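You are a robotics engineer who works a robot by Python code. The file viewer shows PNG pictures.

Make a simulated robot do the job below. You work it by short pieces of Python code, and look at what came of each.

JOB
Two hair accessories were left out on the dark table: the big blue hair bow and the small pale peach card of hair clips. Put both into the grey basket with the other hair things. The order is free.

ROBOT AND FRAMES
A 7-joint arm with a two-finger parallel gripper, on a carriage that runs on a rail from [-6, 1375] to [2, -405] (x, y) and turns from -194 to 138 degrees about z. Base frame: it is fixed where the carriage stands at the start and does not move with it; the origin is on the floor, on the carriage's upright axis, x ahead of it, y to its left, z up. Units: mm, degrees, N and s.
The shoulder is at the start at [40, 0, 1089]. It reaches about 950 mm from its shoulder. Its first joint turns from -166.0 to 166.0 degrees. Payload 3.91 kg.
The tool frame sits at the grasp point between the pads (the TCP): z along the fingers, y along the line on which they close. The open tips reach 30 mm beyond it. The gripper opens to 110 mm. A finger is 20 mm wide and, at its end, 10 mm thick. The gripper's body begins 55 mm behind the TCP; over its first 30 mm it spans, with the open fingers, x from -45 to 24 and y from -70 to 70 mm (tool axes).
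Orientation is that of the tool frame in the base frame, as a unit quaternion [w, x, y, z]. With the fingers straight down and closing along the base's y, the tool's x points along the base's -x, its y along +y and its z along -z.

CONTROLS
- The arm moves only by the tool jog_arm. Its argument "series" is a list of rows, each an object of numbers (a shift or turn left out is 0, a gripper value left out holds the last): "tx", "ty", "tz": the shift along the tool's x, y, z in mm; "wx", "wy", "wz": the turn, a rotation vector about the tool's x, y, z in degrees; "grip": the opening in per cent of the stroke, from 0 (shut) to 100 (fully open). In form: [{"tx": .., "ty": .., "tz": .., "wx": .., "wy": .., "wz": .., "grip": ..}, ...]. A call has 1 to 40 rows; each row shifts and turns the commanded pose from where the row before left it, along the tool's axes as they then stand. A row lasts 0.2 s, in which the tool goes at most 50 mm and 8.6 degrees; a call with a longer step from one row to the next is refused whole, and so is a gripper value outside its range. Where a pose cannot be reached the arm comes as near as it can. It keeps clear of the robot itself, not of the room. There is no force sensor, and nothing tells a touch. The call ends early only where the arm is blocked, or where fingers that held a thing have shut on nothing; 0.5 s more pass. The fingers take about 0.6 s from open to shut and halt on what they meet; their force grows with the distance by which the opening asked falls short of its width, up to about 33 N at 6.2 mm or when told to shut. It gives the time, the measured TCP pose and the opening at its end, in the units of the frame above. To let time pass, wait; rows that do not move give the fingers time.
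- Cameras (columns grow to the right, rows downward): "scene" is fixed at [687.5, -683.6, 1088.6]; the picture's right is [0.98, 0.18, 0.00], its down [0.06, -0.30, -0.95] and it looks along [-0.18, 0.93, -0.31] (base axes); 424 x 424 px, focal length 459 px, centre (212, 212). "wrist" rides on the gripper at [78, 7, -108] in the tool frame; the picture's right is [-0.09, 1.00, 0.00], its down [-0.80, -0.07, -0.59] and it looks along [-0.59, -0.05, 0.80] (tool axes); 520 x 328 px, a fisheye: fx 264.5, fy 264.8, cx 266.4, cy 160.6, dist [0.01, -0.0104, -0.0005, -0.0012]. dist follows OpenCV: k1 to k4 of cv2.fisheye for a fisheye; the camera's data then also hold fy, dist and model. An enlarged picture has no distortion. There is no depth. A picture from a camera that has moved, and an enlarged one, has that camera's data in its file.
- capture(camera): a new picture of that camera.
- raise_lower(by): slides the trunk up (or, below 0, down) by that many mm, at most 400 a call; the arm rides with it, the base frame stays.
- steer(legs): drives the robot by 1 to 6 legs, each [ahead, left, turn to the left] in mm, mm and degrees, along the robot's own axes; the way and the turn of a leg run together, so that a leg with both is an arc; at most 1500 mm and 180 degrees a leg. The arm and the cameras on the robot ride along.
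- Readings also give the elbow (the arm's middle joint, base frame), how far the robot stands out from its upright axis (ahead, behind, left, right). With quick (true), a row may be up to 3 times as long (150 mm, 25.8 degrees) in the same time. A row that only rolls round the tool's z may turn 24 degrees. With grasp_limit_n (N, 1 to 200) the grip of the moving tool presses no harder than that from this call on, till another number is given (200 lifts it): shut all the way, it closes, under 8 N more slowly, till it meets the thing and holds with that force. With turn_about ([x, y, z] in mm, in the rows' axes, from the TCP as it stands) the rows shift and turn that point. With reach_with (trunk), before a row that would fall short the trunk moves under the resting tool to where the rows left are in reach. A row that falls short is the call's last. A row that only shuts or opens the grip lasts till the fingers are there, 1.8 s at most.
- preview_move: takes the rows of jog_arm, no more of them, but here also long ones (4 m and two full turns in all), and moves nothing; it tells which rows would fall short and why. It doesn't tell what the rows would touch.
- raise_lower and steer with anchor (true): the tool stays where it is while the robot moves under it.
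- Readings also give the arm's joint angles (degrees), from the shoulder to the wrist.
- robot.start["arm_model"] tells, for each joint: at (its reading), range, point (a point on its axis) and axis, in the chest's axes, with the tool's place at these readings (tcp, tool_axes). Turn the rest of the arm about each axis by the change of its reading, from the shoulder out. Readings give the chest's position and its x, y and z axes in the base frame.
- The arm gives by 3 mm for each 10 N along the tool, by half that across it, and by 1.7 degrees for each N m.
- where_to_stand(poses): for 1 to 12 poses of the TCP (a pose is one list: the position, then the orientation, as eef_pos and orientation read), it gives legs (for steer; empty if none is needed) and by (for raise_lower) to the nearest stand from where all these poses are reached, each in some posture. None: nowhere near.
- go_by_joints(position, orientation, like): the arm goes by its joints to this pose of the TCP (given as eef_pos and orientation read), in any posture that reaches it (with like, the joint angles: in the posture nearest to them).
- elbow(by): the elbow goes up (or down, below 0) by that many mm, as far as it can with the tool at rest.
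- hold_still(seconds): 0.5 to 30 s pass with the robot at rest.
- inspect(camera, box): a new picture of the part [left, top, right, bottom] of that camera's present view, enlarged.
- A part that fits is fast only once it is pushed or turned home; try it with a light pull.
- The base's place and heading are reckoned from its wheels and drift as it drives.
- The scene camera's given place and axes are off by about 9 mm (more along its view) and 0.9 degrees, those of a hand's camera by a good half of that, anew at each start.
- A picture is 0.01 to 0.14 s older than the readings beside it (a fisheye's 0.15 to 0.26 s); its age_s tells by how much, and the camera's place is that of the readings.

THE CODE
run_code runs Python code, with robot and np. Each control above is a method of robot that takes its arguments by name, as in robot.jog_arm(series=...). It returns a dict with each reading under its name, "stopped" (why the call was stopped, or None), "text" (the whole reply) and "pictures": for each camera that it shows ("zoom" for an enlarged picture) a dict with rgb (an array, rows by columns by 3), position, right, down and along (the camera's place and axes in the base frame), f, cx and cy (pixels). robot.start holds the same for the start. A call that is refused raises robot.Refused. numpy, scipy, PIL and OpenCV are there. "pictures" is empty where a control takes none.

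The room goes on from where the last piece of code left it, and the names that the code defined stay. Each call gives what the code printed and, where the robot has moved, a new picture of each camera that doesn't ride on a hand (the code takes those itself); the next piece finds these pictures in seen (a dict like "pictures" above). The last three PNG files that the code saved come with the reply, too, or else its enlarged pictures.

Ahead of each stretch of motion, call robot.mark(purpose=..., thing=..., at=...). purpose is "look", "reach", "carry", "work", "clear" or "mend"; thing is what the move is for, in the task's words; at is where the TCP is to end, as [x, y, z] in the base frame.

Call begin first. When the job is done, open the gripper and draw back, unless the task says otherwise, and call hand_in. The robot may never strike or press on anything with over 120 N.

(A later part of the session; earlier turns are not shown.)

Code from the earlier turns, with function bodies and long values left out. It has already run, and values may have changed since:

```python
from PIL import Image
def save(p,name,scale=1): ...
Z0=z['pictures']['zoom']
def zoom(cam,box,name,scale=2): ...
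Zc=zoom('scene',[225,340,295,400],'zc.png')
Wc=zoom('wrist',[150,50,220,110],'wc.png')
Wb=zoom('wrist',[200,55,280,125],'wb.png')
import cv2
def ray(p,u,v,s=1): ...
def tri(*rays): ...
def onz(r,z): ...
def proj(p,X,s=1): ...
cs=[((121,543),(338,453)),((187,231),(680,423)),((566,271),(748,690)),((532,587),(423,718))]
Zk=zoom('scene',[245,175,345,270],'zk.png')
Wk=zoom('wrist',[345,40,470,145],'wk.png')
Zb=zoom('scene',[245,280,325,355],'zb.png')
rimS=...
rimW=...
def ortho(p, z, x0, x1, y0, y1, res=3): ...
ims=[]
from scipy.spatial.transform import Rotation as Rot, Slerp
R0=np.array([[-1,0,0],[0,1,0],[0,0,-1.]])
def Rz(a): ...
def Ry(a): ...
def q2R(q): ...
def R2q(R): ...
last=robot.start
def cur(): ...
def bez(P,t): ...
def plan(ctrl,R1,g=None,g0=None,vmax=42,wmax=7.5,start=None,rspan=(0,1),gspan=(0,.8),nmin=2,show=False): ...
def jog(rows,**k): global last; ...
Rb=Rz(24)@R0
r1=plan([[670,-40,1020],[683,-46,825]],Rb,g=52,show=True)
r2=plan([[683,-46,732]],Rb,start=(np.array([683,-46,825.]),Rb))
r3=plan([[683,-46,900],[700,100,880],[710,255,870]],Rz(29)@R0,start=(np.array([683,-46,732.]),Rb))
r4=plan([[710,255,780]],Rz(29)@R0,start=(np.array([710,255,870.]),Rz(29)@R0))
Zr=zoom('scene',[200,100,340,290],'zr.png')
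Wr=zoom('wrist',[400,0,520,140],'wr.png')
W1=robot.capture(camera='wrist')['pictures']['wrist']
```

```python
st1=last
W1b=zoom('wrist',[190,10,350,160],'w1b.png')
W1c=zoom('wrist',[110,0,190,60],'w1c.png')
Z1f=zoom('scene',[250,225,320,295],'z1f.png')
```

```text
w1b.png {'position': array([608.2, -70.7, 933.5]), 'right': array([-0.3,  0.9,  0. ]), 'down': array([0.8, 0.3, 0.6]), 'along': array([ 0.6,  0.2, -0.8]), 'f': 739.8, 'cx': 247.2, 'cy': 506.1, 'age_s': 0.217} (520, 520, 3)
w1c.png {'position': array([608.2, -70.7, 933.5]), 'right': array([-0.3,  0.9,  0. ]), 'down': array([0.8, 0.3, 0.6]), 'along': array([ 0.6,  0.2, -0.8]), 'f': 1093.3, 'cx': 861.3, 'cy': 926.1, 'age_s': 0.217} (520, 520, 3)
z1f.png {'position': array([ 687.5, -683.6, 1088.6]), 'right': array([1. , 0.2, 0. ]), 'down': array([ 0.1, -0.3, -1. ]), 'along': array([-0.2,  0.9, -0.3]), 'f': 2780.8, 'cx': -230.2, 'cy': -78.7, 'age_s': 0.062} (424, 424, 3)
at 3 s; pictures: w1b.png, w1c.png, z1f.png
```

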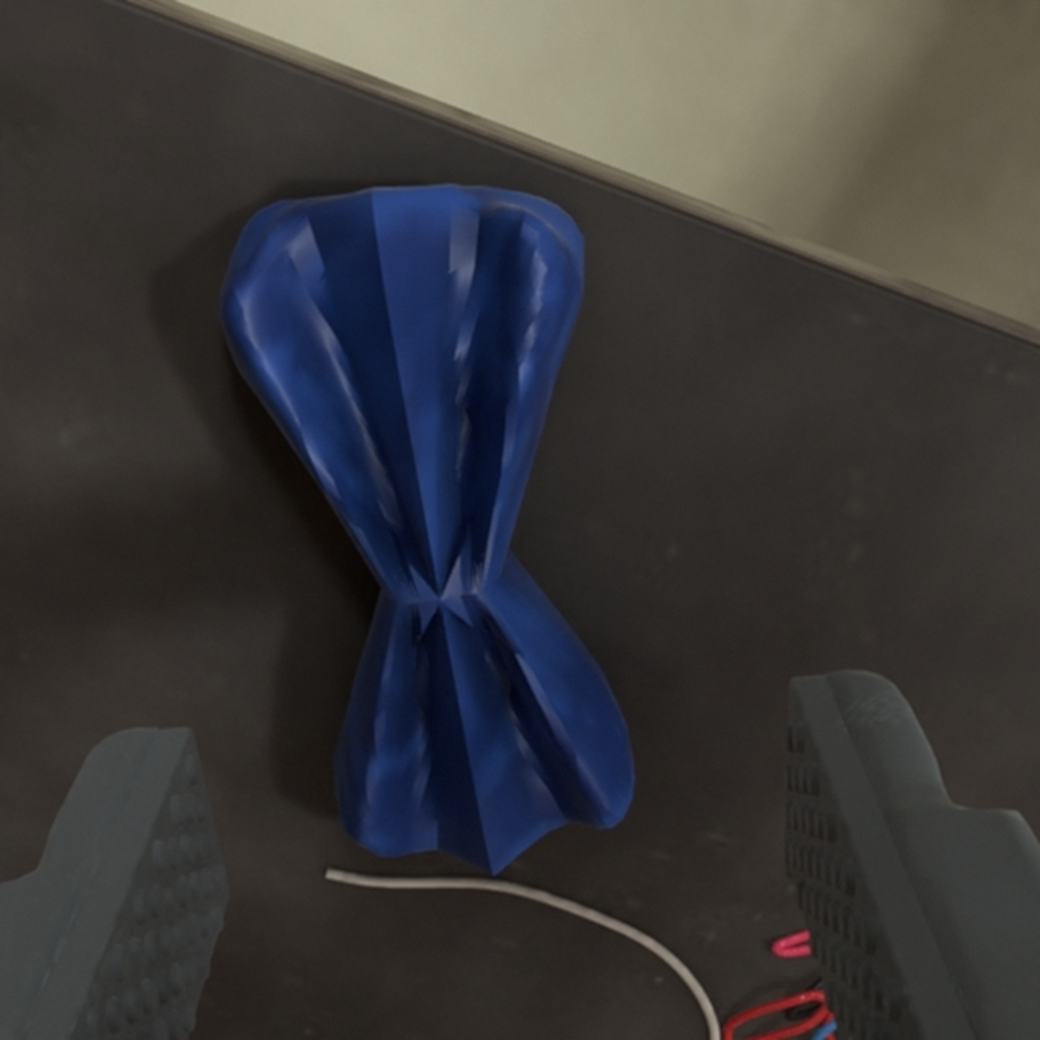

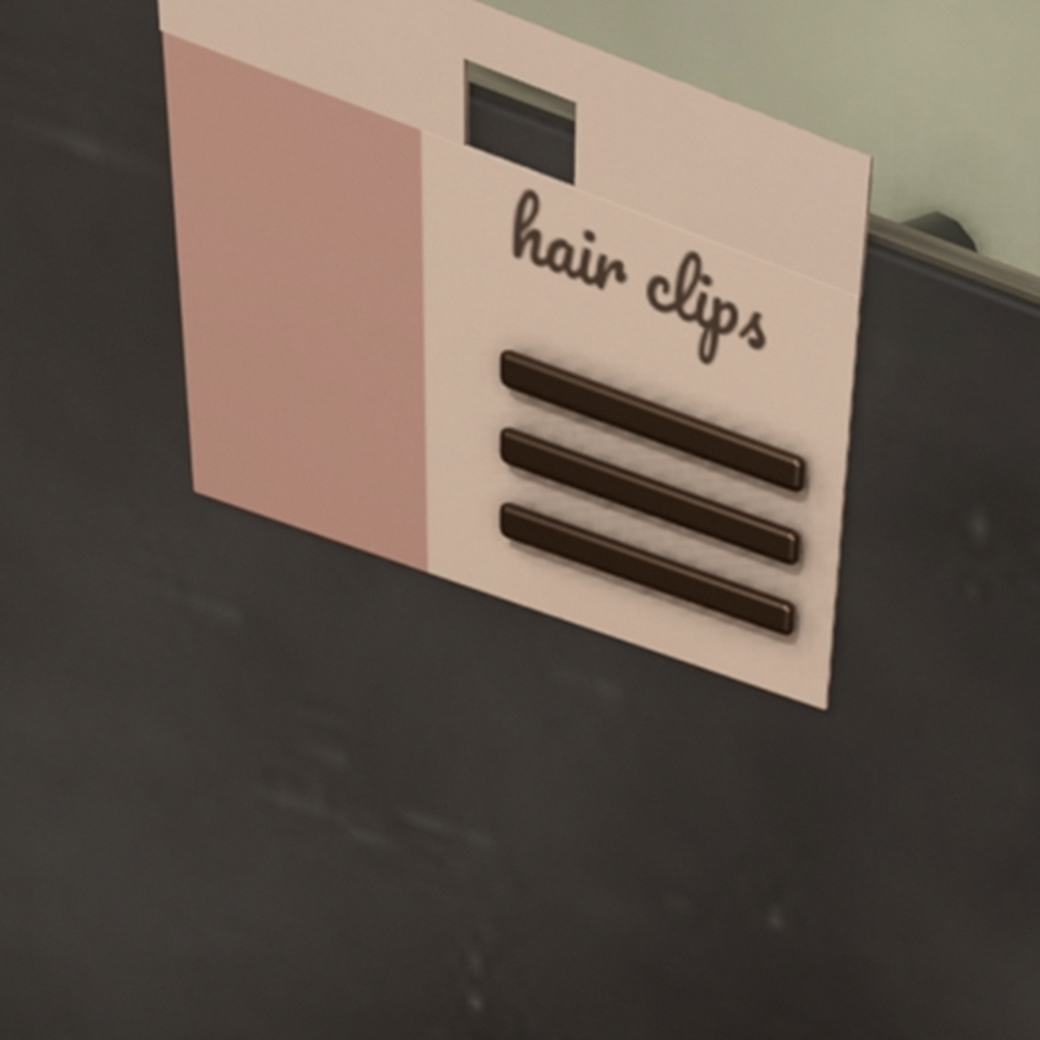

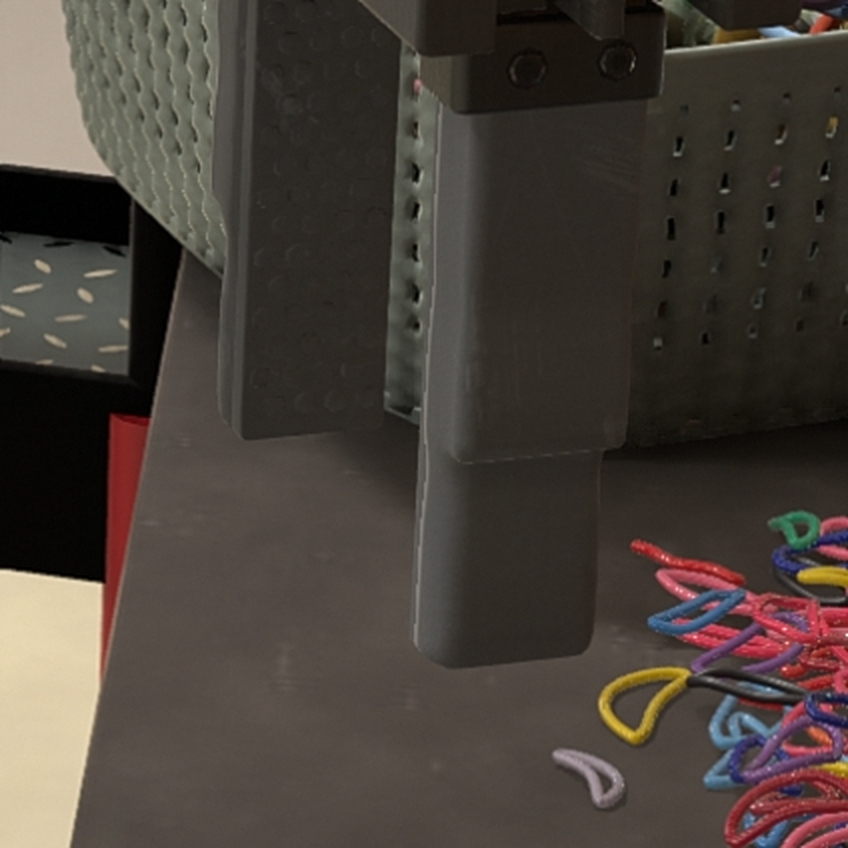

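```python
p,R=cur()
for sy in (-1,1):
  for sx in (1,-1):
    X=p+R@np.array([10*sx,sy*57.6/2,30]);print(sx,sy,X,proj(W1b,X,2),proj(Z1f,X,2))
print('knot',tri(ray(W1b,440,598,2),ray(Wb,515,622,2)),tri(ray(W1b,440,598,2),ray(Zb,432,345,2)))
print('string',tri(ray(W1b,326,874,2),ray(Wb,569,910,2)),tri(ray(W1b,326,874,2),ray(Z0,367,194)))
for (a,b),c in zip(cs[1:],[(870,156),(827,710),(194,491)]):
    print(tri(ray(W1c,*c,2),ray(Wc,*b,2)),tri(ray(W1c,*c,2),ray(Zc,*a,2)))
B=np.array([onz(ray(W1b,*q,2),714) for q in [(222,300),(270,203),(420,185),(540,195),(584,250),(634,780),(615,826),(495,873),(375,855),(335,770)]])
print((B-p)@R)
```

```text
1 -1 [684.3 -77.  794.1] [200.8 762.1] [457.7 651.4]
-1 -1 [702.6 -69.  794. ] [237.3 922.9] [615.3 635.2]
1 1 [661.3 -24.2 794.2] [757.7 717.7] [288.3 454.2]
-1 1 [679.6 -16.2 794.1] [754.3 884.7] [435.2 440.3]
knot (array([694.3, -50.5, 701.3]), array([0.4, 0.4])) (array([683.6, -53. , 729.6]), array([0.2, 0.2]))
string (array([762.9, -52.9, 678.2]), array([1., 1.])) (array([747.8, -55.1, 704.5]), array([0.1, 0.1]))
(array([ 625.1, -136.5,  702. ]), array([2.9, 2.9])) (array([ 625.3, -139.2,  703.2]), array([0.3, 0.3]))
(array([ 669.4, -137. ,  700.1]), array([2.8, 2.8])) (array([ 668.6, -138.9,  703.3]), array([0.2, 0.2]))
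(array([ 659.7, -177.7,  731.9]), array([1.5, 1.5])) (array([ 668.6, -194. ,  703.5]), array([0.2, 0.2]))
[[ 39.2 -32.7 110.1]
 [ 50.2 -24.2 110.2]
 [ 50.5  -4.3 110.3]
 [ 48.   11.2 110.3]
 [ 41.   16.6 110.3]
 [-38.4  20.8 110. ]
 [-46.8  17.3 110. ]
 [-54.1  -3.6 109.9]
 [-48.8 -23.7 109.9]
 [-32.3 -28.1 109.9]]
at 3 s; pictures: none, as the robot has not moved
```

```python
from scipy.optimize import least_squares
poses={0:robot.start,1:st1}
def pose(i): return np.array(poses[i]['eef_pos'],float),q2R(poses[i]['orientation'])
# obs: (cam, pose idx, picture, (u,v) in 2x px, point name or ('tool',xyz))
obs=[]
for n,(a,b) in zip(['c0','c1','c2','c3'],cs):
    obs+= [('s',None,Zc,a,n),('w',0,Wc,b,n)]
for n,c in zip(['c1','c2','c3'],[(870,156),(827,710),(194,491)]): obs.append(('w',1,W1c,c,n))
obs+=[('s',None,Zc,(237,434),'pk'),('w',0,Wc,(480,507),'pk'),('w',1,W1c,(421,129),'pk')]
obs+=[('s',None,Zc,(543,468),'pk2'),('w',0,Wc,(539,708),'pk2'),('w',1,W1c,(428,571),'pk2')]
obs+=[('w',1,W1b,(440,598),'knot'),('w',0,Wb,(515,622),'knot'),('s',None,Zb,(432,345),'knot')]
obs+=[('w',1,W1b,(326,874),'str'),('w',0,Wb,(569,910),'str'),('s',None,Z0,(734,388),'str')]
g=57.6/2
obs+=[('w',1,W1b,(190,728),(10,-g,30)),('w',1,W1b,(790,678),(10,g,30)),('w',1,W1b,(228,890),(-10,-g,30)),('w',1,W1b,(787,850),(-10,g,30))]
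obs+=[('s',1,Z1f,(241,441),(10,g,30)),('s',1,Z1f,(385,428),(-10,g,30))]
obs+=[('w',0,Wk,(110,662),(10,55,30)),('w',0,Wk,(84,830),(-10,55,30))]
obs+=[('s',None,Zk,(462,360),'olive'),('w',0,Wk,(467,648),'olive'),('s',None,Zr,(414,207),'rack'),('w',0,Wr,(632,892),'rack')]
cal=dict(w=np.zeros(6),s=np.zeros(6))
def fix(P,cam,i=None,c=None,dp=None,st=None):
    c=cal[cam] if c is None else c
    Q=dict(P)
    if cam=='w':
        R=q2R(st['orientation']) if st is not None else pose(i)[1]
        t=R@c[:3];w=R@c[3:]
        if dp is not None: t=t+dp[:3];w=w+dp[3:]
    else: t=c[:3];w=c[3:]
    M=Rot.from_rotvec(w,degrees=True).as_matrix()
    Q['position']=P['position']+t
    for k in('right','down','along'):Q[k]=M@P[k]
    return Q
def BA(verbose=True):
    names=sorted({o[4] for o in obs if isinstance(o[4],str)})
    ids=sorted(poses)
    X0=[tri(*[ray(o[2],*o[3],2) for o in obs if o[4]==n])[0] for n in names]
    def un(x): return dict(w=x[:6],s=x[6:12]),dict(zip(ids,x[12:12+6*len(ids)].reshape(-1,6))),dict(zip(names,x[12+6*len(ids):].reshape(-1,3)))
    def res(x):
        c,dp,X=un(x);r=[]
        for cam,i,P,uv,n in obs:
            if isinstance(n,str):
                r+=list((proj(fix(P,cam,i,c[cam],dp.get(i)),X[n],2)-uv)/(4 if n in('olive','rack','knot','str') else 1.5))
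            else:
                p,R=pose(i);Y=p+R@np.array(n,float)
                if cam=='s':Y=Y+dp[i][:3]
                r+=list((proj(fix(P,cam,i,c[cam]),Y,2)-uv)/4)
        r+=list(c['w']/[4,4,4,.45,.45,.45])+list(c['s']/[7,10,7,.8,.8,.8])
        for i in ids:r+=list(dp[i]/[.5,.5,.5,.1,.1,.1])
        return np.array(r)
    x0=np.r_[np.zeros(12+6*len(ids)),np.ravel(X0)]
    s=least_squares(res,x0);c,dp,X=un(s.x);sd=np.sqrt(np.diag(np.linalg.inv(s.jac.T@s.jac)));cs_,_,Xs=un(sd)
    cal.update(c)
    with np.printoptions(precision=2):
        print('cost',s.cost,len(s.fun)-len(x0));print(c,cs_);print(dp)
    for n in names:print(n,X[n],Xs[n])
    for o,r in zip(obs,s.fun[:2*len(obs)].reshape(-1,2)):
        if np.abs(r).max()>1.5: print('  res',o[0],o[1],o[4],r)
    return X,dp
X,dp=BA()
```

```text
cost 27.543815187192823 40
{'w': array([-7.07, -0.44,  5.11,  0.12, -0.1 ,  0.81]), 's': array([-1.12, -8.26, -4.55,  0.49, -0.31, -0.51])} {'w': array([0.57, 0.56, 0.6 , 0.19, 0.19, 0.21]), 's': array([3.86, 4.2 , 4.16, 0.37, 0.38, 0.25])}
{0: array([ 0.15, -0.17, -0.16, -0.01, -0.02, -0.  ]), 1: array([-0.14,  0.19,  0.18,  0.01, -0.  ,  0.02])}
c0 [ 630.2 -192.8  697.7] [1.  1.1 1.4]
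c1 [ 630.9 -137.   698.5] [0.9 0.9 1.2]
c2 [ 674.4 -137.3  699. ] [0.9 0.9 1.2]
c3 [ 673.8 -192.8  698.4] [1.  1.1 1.3]
knot [690.1 -51.2 726.4] [0.8 0.9 1.1]
olive [709.7 316.4 765.5] [1.9 2.7 3.2]
pk [ 640.6 -172.7  698.2] [1.  1.  1.3]
pk2 [ 674.  -173.   698.6] [1.  1.  1.3]
rack [625.2 433.4 899.1] [2.6 6.1 4.5]
str [754.7 -54.2 701.3] [1.  1.  1.4]
  res w 1 (10, -28.8, 30) [ 1.1 -1.6]
  res w 1 (10, 28.8, 30) [-1.7 -2.9]
  res w 1 (-10, -28.8, 30) [2.  0.8]
  res w 1 (-10, 28.8, 30) [-1.7 -0.9]
  res w 0 (10, 55, 30) [-0.5  2.3]
  res w 0 (-10, 55, 30) [0.4 2.2]
at 3 s; pictures: none, as the robot has not moved
```

```python
W1l=zoom('wrist',[180,100,240,160],'w1l.png')
W1r=zoom('wrist',[300,90,360,150],'w1r.png')
Z1g=zoom('scene',[262,245,304,287],'z1g.png')
```

```text
w1l.png {'position': array([608.2, -70.7, 933.5]), 'right': array([-0.3,  0.9,  0. ]), 'down': array([0.8, 0.3, 0.6]), 'along': array([ 0.6,  0.2, -0.8]), 'f': 1939.9, 'cx': 691.5, 'cy': 496.4, 'age_s': 0.217} (520, 520, 3)
w1r.png {'position': array([608.2, -70.7, 933.5]), 'right': array([-0.3,  0.9,  0. ]), 'down': array([0.8, 0.3, 0.6]), 'along': array([ 0.6,  0.2, -0.8]), 'f': 1939.9, 'cx': -231.1, 'cy': 575.1, 'age_s': 0.217} (520, 520, 3)
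z1g.png {'position': array([ 687.5, -683.6, 1088.6]), 'right': array([1. , 0.2, 0. ]), 'down': array([ 0.1, -0.3, -1. ]), 'along': array([-0.2,  0.9, -0.3]), 'f': 4634.7, 'cx': -504.8, 'cy': -333.1, 'age_s': 0.062} (424, 424, 3)
at 3 s; pictures: w1l.png, w1r.png, z1g.png
```

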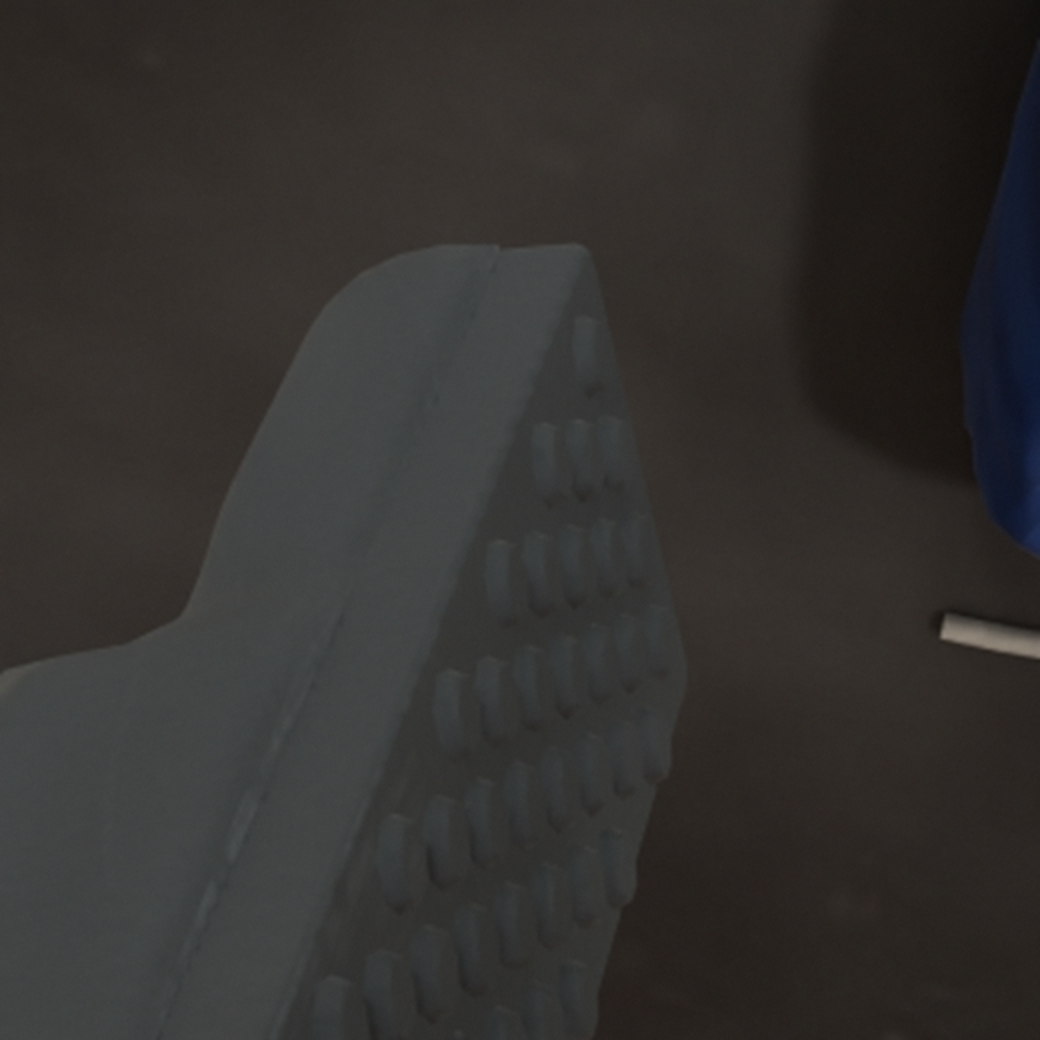

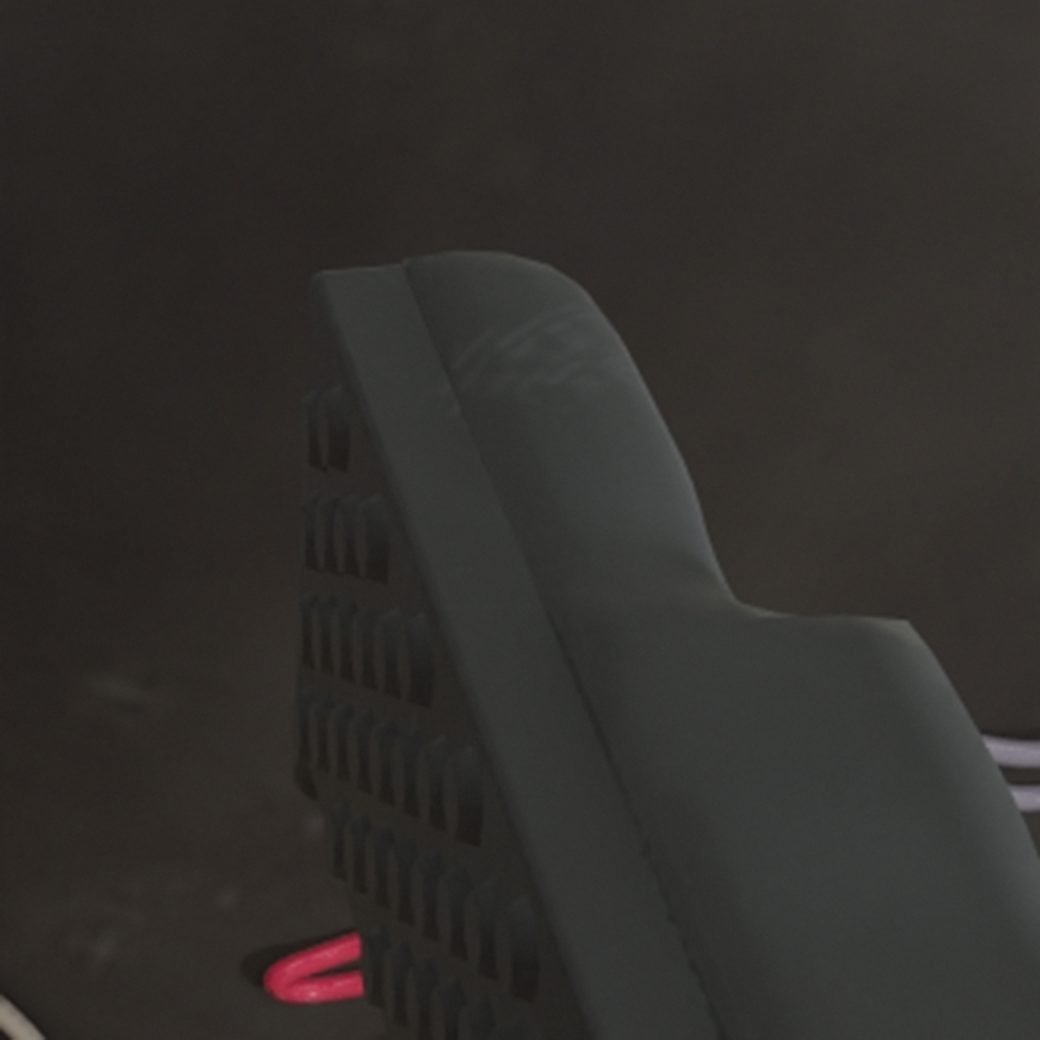

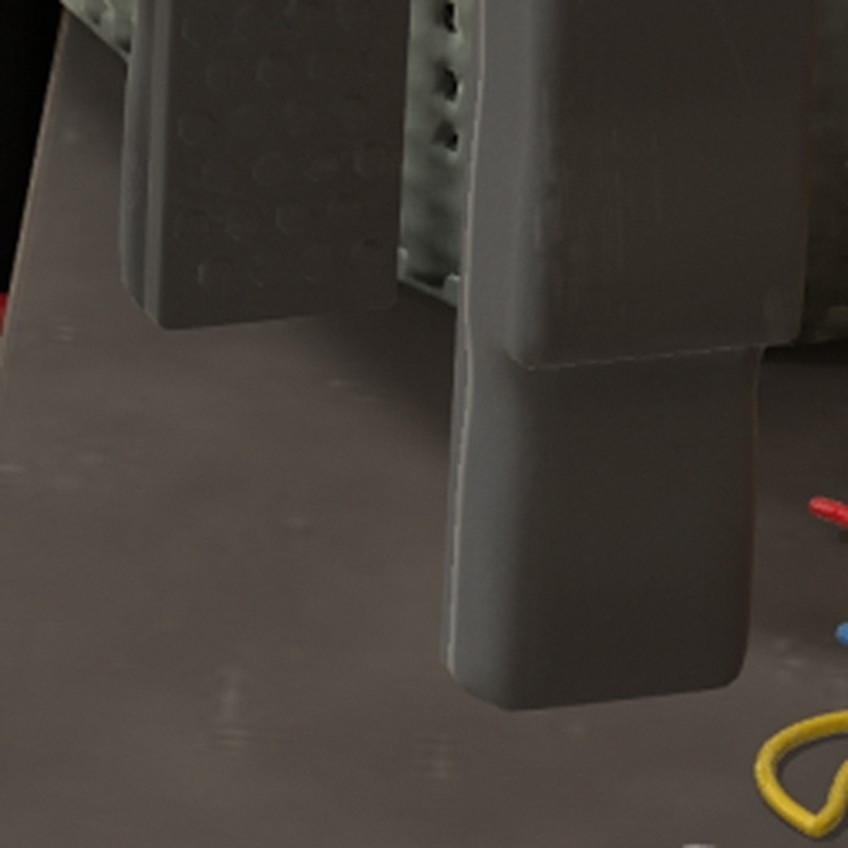

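```python
obs=[o for o in obs if isinstance(o[4],str) or o[1]==0]
obs+=[('w',1,W1l,(589,242),(10,-g,30)),('w',1,W1r,(314,270),(10,g,30)),('w',1,W1l,(689,678),(-10,-g,30)),('w',1,W1r,(303,715),(-10,g,30))]
obs+=[('s',1,Z1g,(161,331),(10,g,30)),('s',1,Z1g,(397,307),(-10,g,30))]
def BA(verbose=True):
    names=sorted({o[4] for o in obs if isinstance(o[4],str)})
    ids=sorted(poses)
    X0=[tri(*[ray(o[2],*o[3],2) for o in obs if o[4]==n])[0] for n in names]
    def un(x): return dict(w=x[:6],s=x[6:12],f=x[12:15]),dict(zip(ids,x[15:15+6*len(ids)].reshape(-1,6))),dict(zip(names,x[15+6*len(ids):].reshape(-1,3)))
    def res(x):
        c,dp,X=un(x);r=[]
        for cam,i,P,uv,n in obs:
            if isinstance(n,str):
                r+=list((proj(fix(P,cam,i,c[cam],dp.get(i)),X[n],2)-uv)/(4 if n in('olive','rack','knot','str') or n[0]=='_' else 1.5))
            else:
                p,R=pose(i);Y=p+R@(np.array(n,float)+np.sign(n)*c['f'])
                if cam=='s':Y=Y+dp[i][:3]
                r+=list((proj(fix(P,cam,i,c[cam]),Y,2)-uv)/5)
        r+=list(c['w']/[4,4,4,.45,.45,.45])+list(c['s']/[7,10,7,.8,.8,.8])+list((c['f']-[0,.5,0])/.5)
        for i in ids:r+=list(dp[i]/[.5,.5,.5,.1,.1,.1])
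        r+=[(X[k][2]-X['c0'][2])/.15 for k in ('c1','c2','c3','pk','pk2')]
        return np.array(r)
    x0=np.r_[np.zeros(15+6*len(ids)),np.ravel(X0)]
    s=least_squares(res,x0);c,dp,X=un(s.x);sd=np.sqrt(np.diag(np.linalg.inv(s.jac.T@s.jac)));cs_,_,Xs=un(sd)
    cal.update(c)
    with np.printoptions(precision=2):
        print('cost',s.cost,len(s.fun)-len(x0));print(c,cs_);print(dp)
    for n in names:print(n,X[n],Xs[n])
    for o,r in zip(obs,s.fun[:2*len(obs)].reshape(-1,2)):
        if np.abs(r).max()>1.5: print('  res',o[0],o[1],o[4],r)
    return X,dp
X,dp=BA()
B=np.array([onz(ray(fix(W1b,'w',1),*q,2),713) for q in [(222,300),(270,203),(420,185),(540,195),(584,250),(634,780),(615,826),(495,873),(375,855),(335,770)]])
print(B);print((B-X['knot'])@Rb)
```

```text
cost 16.384485451232333 45
{'w': array([-5.19, -0.21,  1.5 ,  0.27, -0.  ,  0.61]), 's': array([ 1.6 , -6.86,  4.42, -0.17,  0.29, -0.5 ]), 'f': array([-0.17,  1.32,  0.  ])} {'w': array([0.69, 0.53, 1.01, 0.17, 0.17, 0.16]), 's': array([3.22, 3.48, 3.45, 0.25, 0.27, 0.21]), 'f': array([0.12, 0.22, 0.5 ])}
{0: array([ 0.14, -0.19, -0.03, -0.05, -0.02,  0.01]), 1: array([-0.14,  0.21,  0.  ,  0.02,  0.03,  0.  ])}
c0 [ 628.6 -194.6  700.6] [0.9 1.1 1.1]
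c1 [ 629.2 -138.6  700.7] [0.8 0.9 1.1]
c2 [ 673.  -138.9  700.7] [0.7 0.9 1.1]
c3 [ 672.5 -194.6  700.7] [0.8 1.1 1.1]
knot [689.  -52.1 727. ] [0.7 0.8 1.1]
olive [709.2 320.3 760.7] [1.6 2.6 2.5]
pk [ 639.  -174.4  700.6] [0.8 1.  1.1]
pk2 [ 672.6 -174.6  700.7] [0.8 1.  1.1]
rack [624.9 442.8 893.8] [2.3 5.5 3.7]
str [754.  -55.1 701.5] [1.  1.  1.4]
  res w 0 (10, 55, 30) [-0.6  3.3]
  res w 0 (-10, 55, 30) [0.2 1.8]
  res w 1 (10, 28.8, 30) [-0.2 -1.6]
[[663.7 -91.7 713. ]
 [650.3 -88.1 713. ]
 [642.2 -70.  713. ]
 [638.5 -54.8 713. ]
 [642.8 -47.1 713. ]
 [714.1 -12.4 713. ]
 [723.2 -12.3 713. ]
 [738.1 -28.6 713. ]
 [741.1 -49.2 713. ]
 [727.6 -59.6 713. ]]
[[ 39.2 -25.9  14. ]
 [ 50.  -17.2  14. ]
 [ 50.    2.6  14. ]
 [ 47.2  18.1  14. ]
 [ 40.1  23.3  14. ]
 [-39.1  26.1  14. ]
 [-47.4  22.4  14. ]
 [-54.4   1.4  14. ]
 [-48.8 -18.5  14. ]
 [-32.2 -22.6  14. ]]
at 3 s; pictures: none, as the robot has not moved
```

```python
robot.mark(purpose='reach',thing='big blue hair bow',at=[689,-52,735])
rows=plan([[689.3,-51.7,790],[689.3,-51.7,735]],Rb,vmax=32)
rows+=[{'grip':0}]
jog(rows,grasp_limit_n=15)
st2=last;poses[2]=st2
W2=robot.capture(camera='wrist')['pictures']['wrist'];save(W2,'w2.png',2)
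Z2=zoom('scene',[245,275,325,355],'z2.png')
W2b=zoom('wrist',[190,60,350,200],'w2b.png')
```

```text
time: 6.7
eef_pos: [689.4, -51.5, 736.2]
orientation: [0.002, -0.209, 0.978, -0.002]
finger_gap: 13.0
joint angles: [12.0, 72.5, 14.0, 64.2, -19.2, 45.0, -18.0]
elbow: [407.1, -69.3, 1166.1]
joints allow a turn about the tool's z of: [230.0, -170.0]
trunk travel left (down, up): [-534.0, 56.0]
robot x, y, heading: [3.8, 2.2, -0.0]
stands out: [738.0, 209.0, 1585.0, 616.0]
chest position: [-0.1, -0.3, 1089.7]
chest axes: [[1.0, 0.0, 0.0], [0.0, 1.0, 0.0], [0.0, 0.0, 1.0]]
z2.png {'position': array([ 687.5, -683.6, 1088.6]), 'right': array([1. , 0.2, 0. ]), 'down': array([ 0.1, -0.3, -1. ]), 'along': array([-0.2,  0.9, -0.3]), 'f': 2433.2, 'cx': -174.9, 'cy': -333.9, 'age_s': 0.05} (424, 424, 3)
w2b.png {'position': array([614.5, -76.3, 845.1]), 'right': array([-0.3,  0.9, -0. ]), 'down': array([0.8, 0.3, 0.6]), 'along': array([ 0.6,  0.2, -0.8]), 'f': 792.5, 'cx': 247.3, 'cy': 362.1, 'age_s': 0.238} (520, 520, 3)
at 7 s; pictures: scene, w2.png, z2.png, w2b.png
```

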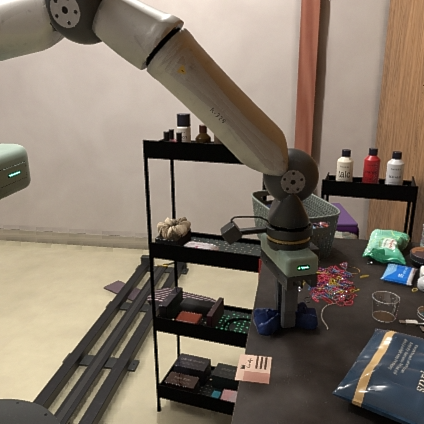

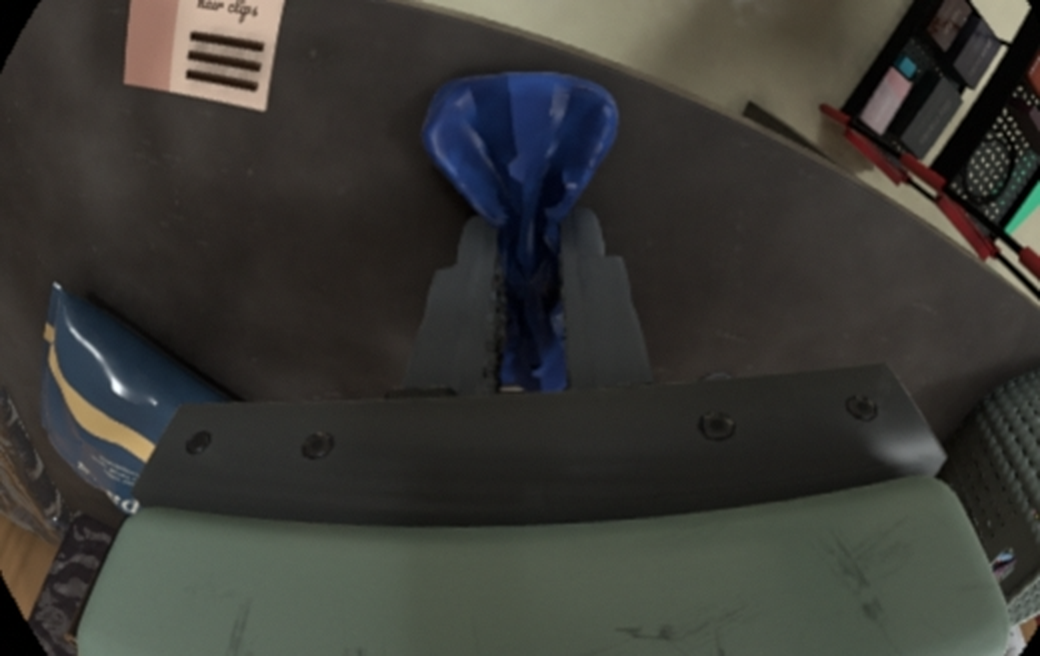

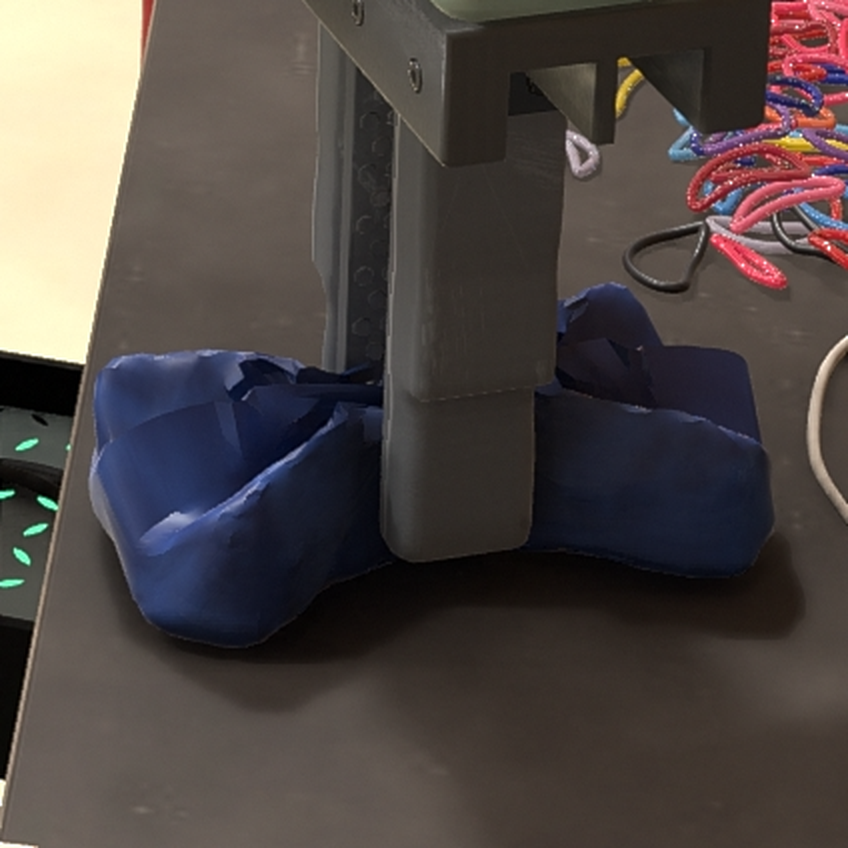

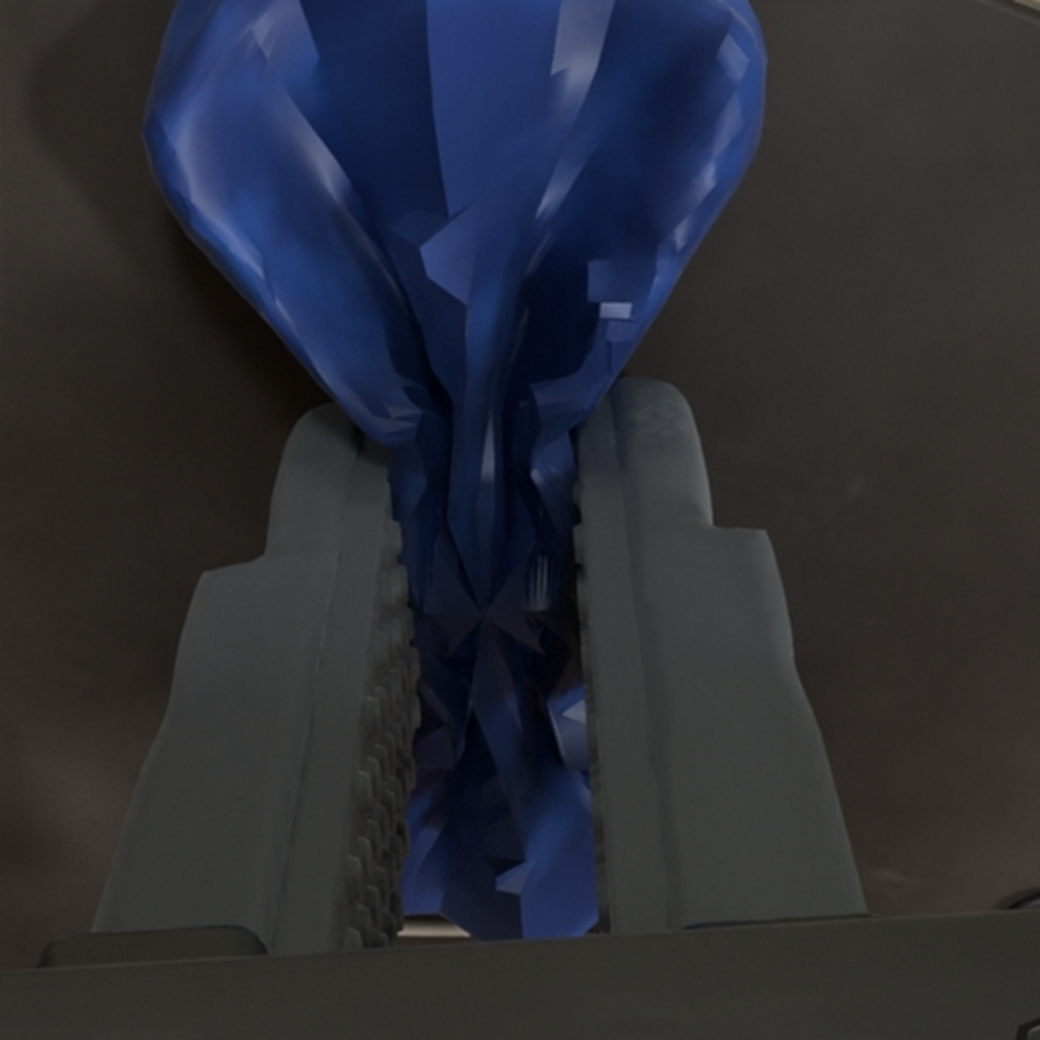

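```python
W2c=zoom('wrist',[55,0,155,70],'w2c.png')
def fitrim(sets):
    def sd(x,P):
        cx,cy,a,L,W,r,z=x
        q=(P[:,:2]-[cx,cy])@Rz(a)[:2,:2]
        d=np.abs(q)-[W/2-r,L/2-r]
        return np.linalg.norm(np.maximum(d,0),axis=1)+np.minimum(d.max(1),0)-r
    def res(x): return np.concatenate([sd(x,np.array([onz(ray(P,*q,2),x[6]) for q in pts])) for P,pts in sets])
    s=least_squares(res,[690,290,29,225,128,30,797]);print(s.x,np.abs(s.fun).max());return s.x
rim=fitrim([(fix(Zk,'s'),rimS),(fix(Wk,'w',0),rimW)])
im=ortho(fix(Wk,'w',0),750,580,820,150,430,3);Image.fromarray(im).save('o.png')
```

```text
w2c.png {'position': array([614.5, -76.3, 845.1]), 'right': array([-0.3,  0.9, -0. ]), 'down': array([0.8, 0.3, 0.6]), 'along': array([ 0.6,  0.2, -0.8]), 'f': 658.7, 'cx': 827.3, 'cy': 698.6, 'age_s': 0.238} (520, 520, 3)
[693.  291.5  27.1 218.  138.8  42.9 798.2] 3.1242991582737076
at 7 s; pictures: w2c.png, o.png
```

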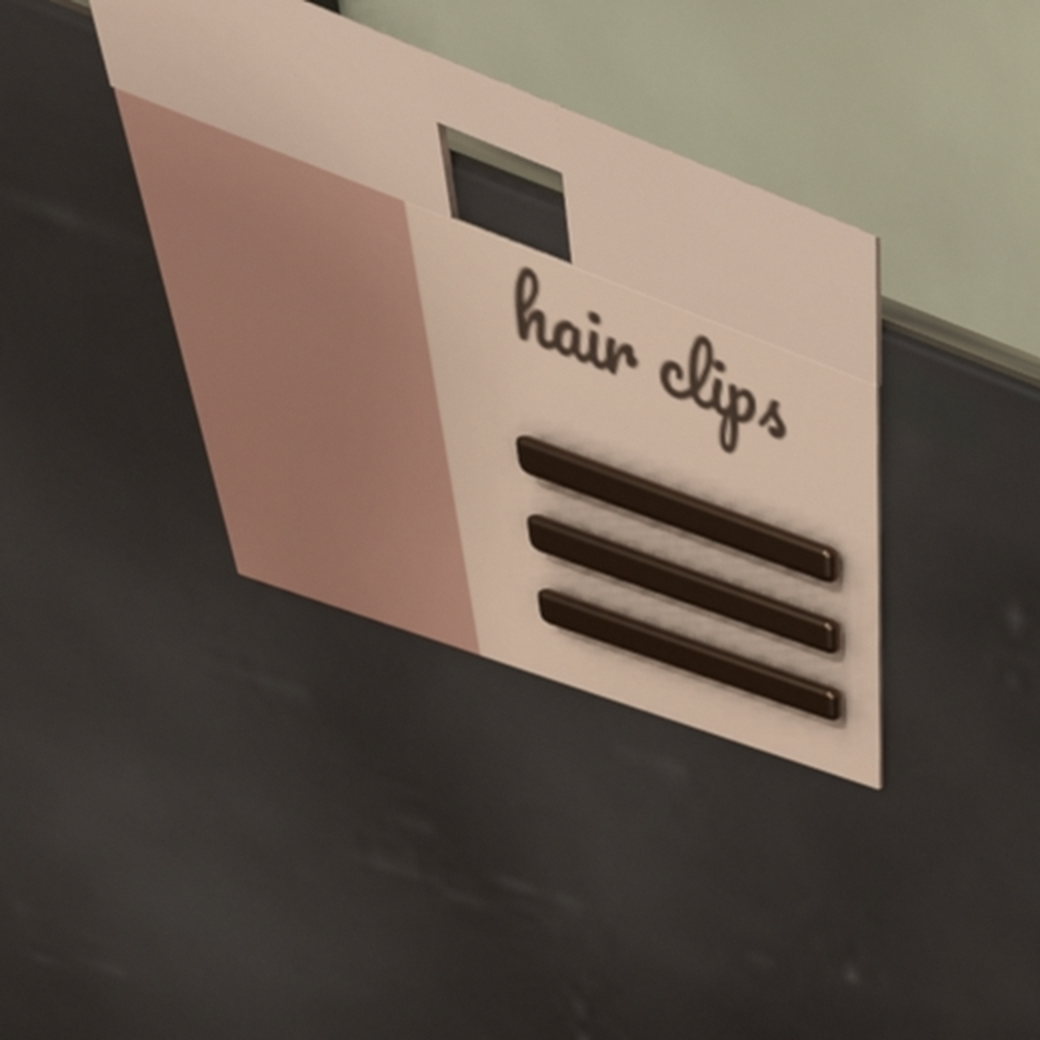

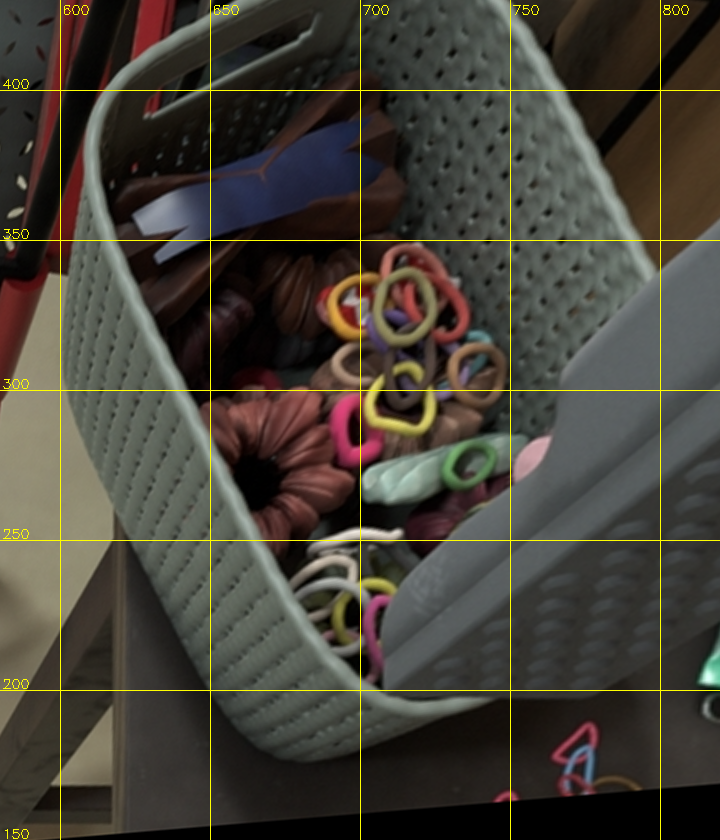

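```python
obs+=[('w',2,W2c,uv,n) for n,uv in [('c1',(876,235)),('c2',(880,789)),('c3',(238,573)),('pk',(404,200)),('pk2',(480,654))]]
Rk=Rz(27)@R0
rows=plan([[689,-52,905],[696,60,895],[705,268,868]],Rk,show=True,rspan=(.2,1))
robot.mark(purpose='carry',thing='big blue hair bow',at=[705,268,792])
jog(rows)
st3=last;poses[3]=st3
W3=robot.capture(camera='wrist')['pictures']['wrist'];save(W3,'w3.png',2)
W3k=zoom('wrist',[130,0,430,200],'w3k.png')
Z3=zoom('scene',[235,140,355,270],'z3.png')
```

```text
[[689.4 -51.5 741.8]
 [689.4 -50.8 758.7]
 [689.5 -47.4 786.5]
 [690.2 -35.4 823.8]
 [691.5 -11.4 854.6]
 [693.3  22.9 873.3]
 [695.3  61.2 881.4]
 [697.3 100.4 883.4]
 [699.2 139.7 882. ]
 [701.  178.8 878.7]
 [702.8 217.9 874.3]
 [704.  245.7 870.9]
 [704.8 262.4 868.7]
 [705.  268.  868. ]]
time: 9.9
eef_pos: [702.8, 266.5, 867.9]
orientation: [0.0, -0.236, 0.972, 0.0]
finger_gap: 10.8
joint angles: [-16.0, 71.1, 16.7, 43.4, -17.1, 67.2, 1.0]
elbow: [394.6, 112.3, 1180.0]
joints allow a turn about the tool's z of: [190.0, -180.0]
trunk travel left (down, up): [-534.0, 56.0]
robot x, y, heading: [3.7, 2.2, -0.0]
stands out: [757.0, 209.0, 1585.0, 616.0]
chest position: [-0.1, -0.3, 1090.2]
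chest axes: [[1.0, 0.0, 0.0], [0.0, 1.0, 0.0], [0.0, 0.0, 1.0]]
w3k.png {'position': array([630.8, 239.1, 975.8]), 'right': array([-0.4,  0.9, -0. ]), 'down': array([0.7, 0.3, 0.6]), 'along': array([ 0.5,  0.2, -0.8]), 'f': 347.2, 'cx': 228.8, 'cy': 372.6, 'age_s': 0.246} (520, 520, 3)
z3.png {'position': array([ 687.5, -683.6, 1088.6]), 'right': array([1. , 0.2, 0. ]), 'down': array([ 0.1, -0.3, -1. ]), 'along': array([-0.2,  0.9, -0.3]), 'f': 1497.4, 'cx': -58.7, 'cy': 234.8, 'age_s': 0.058} (424, 424, 3)
at 10 s; pictures: scene, w3.png, w3k.png, z3.png
```

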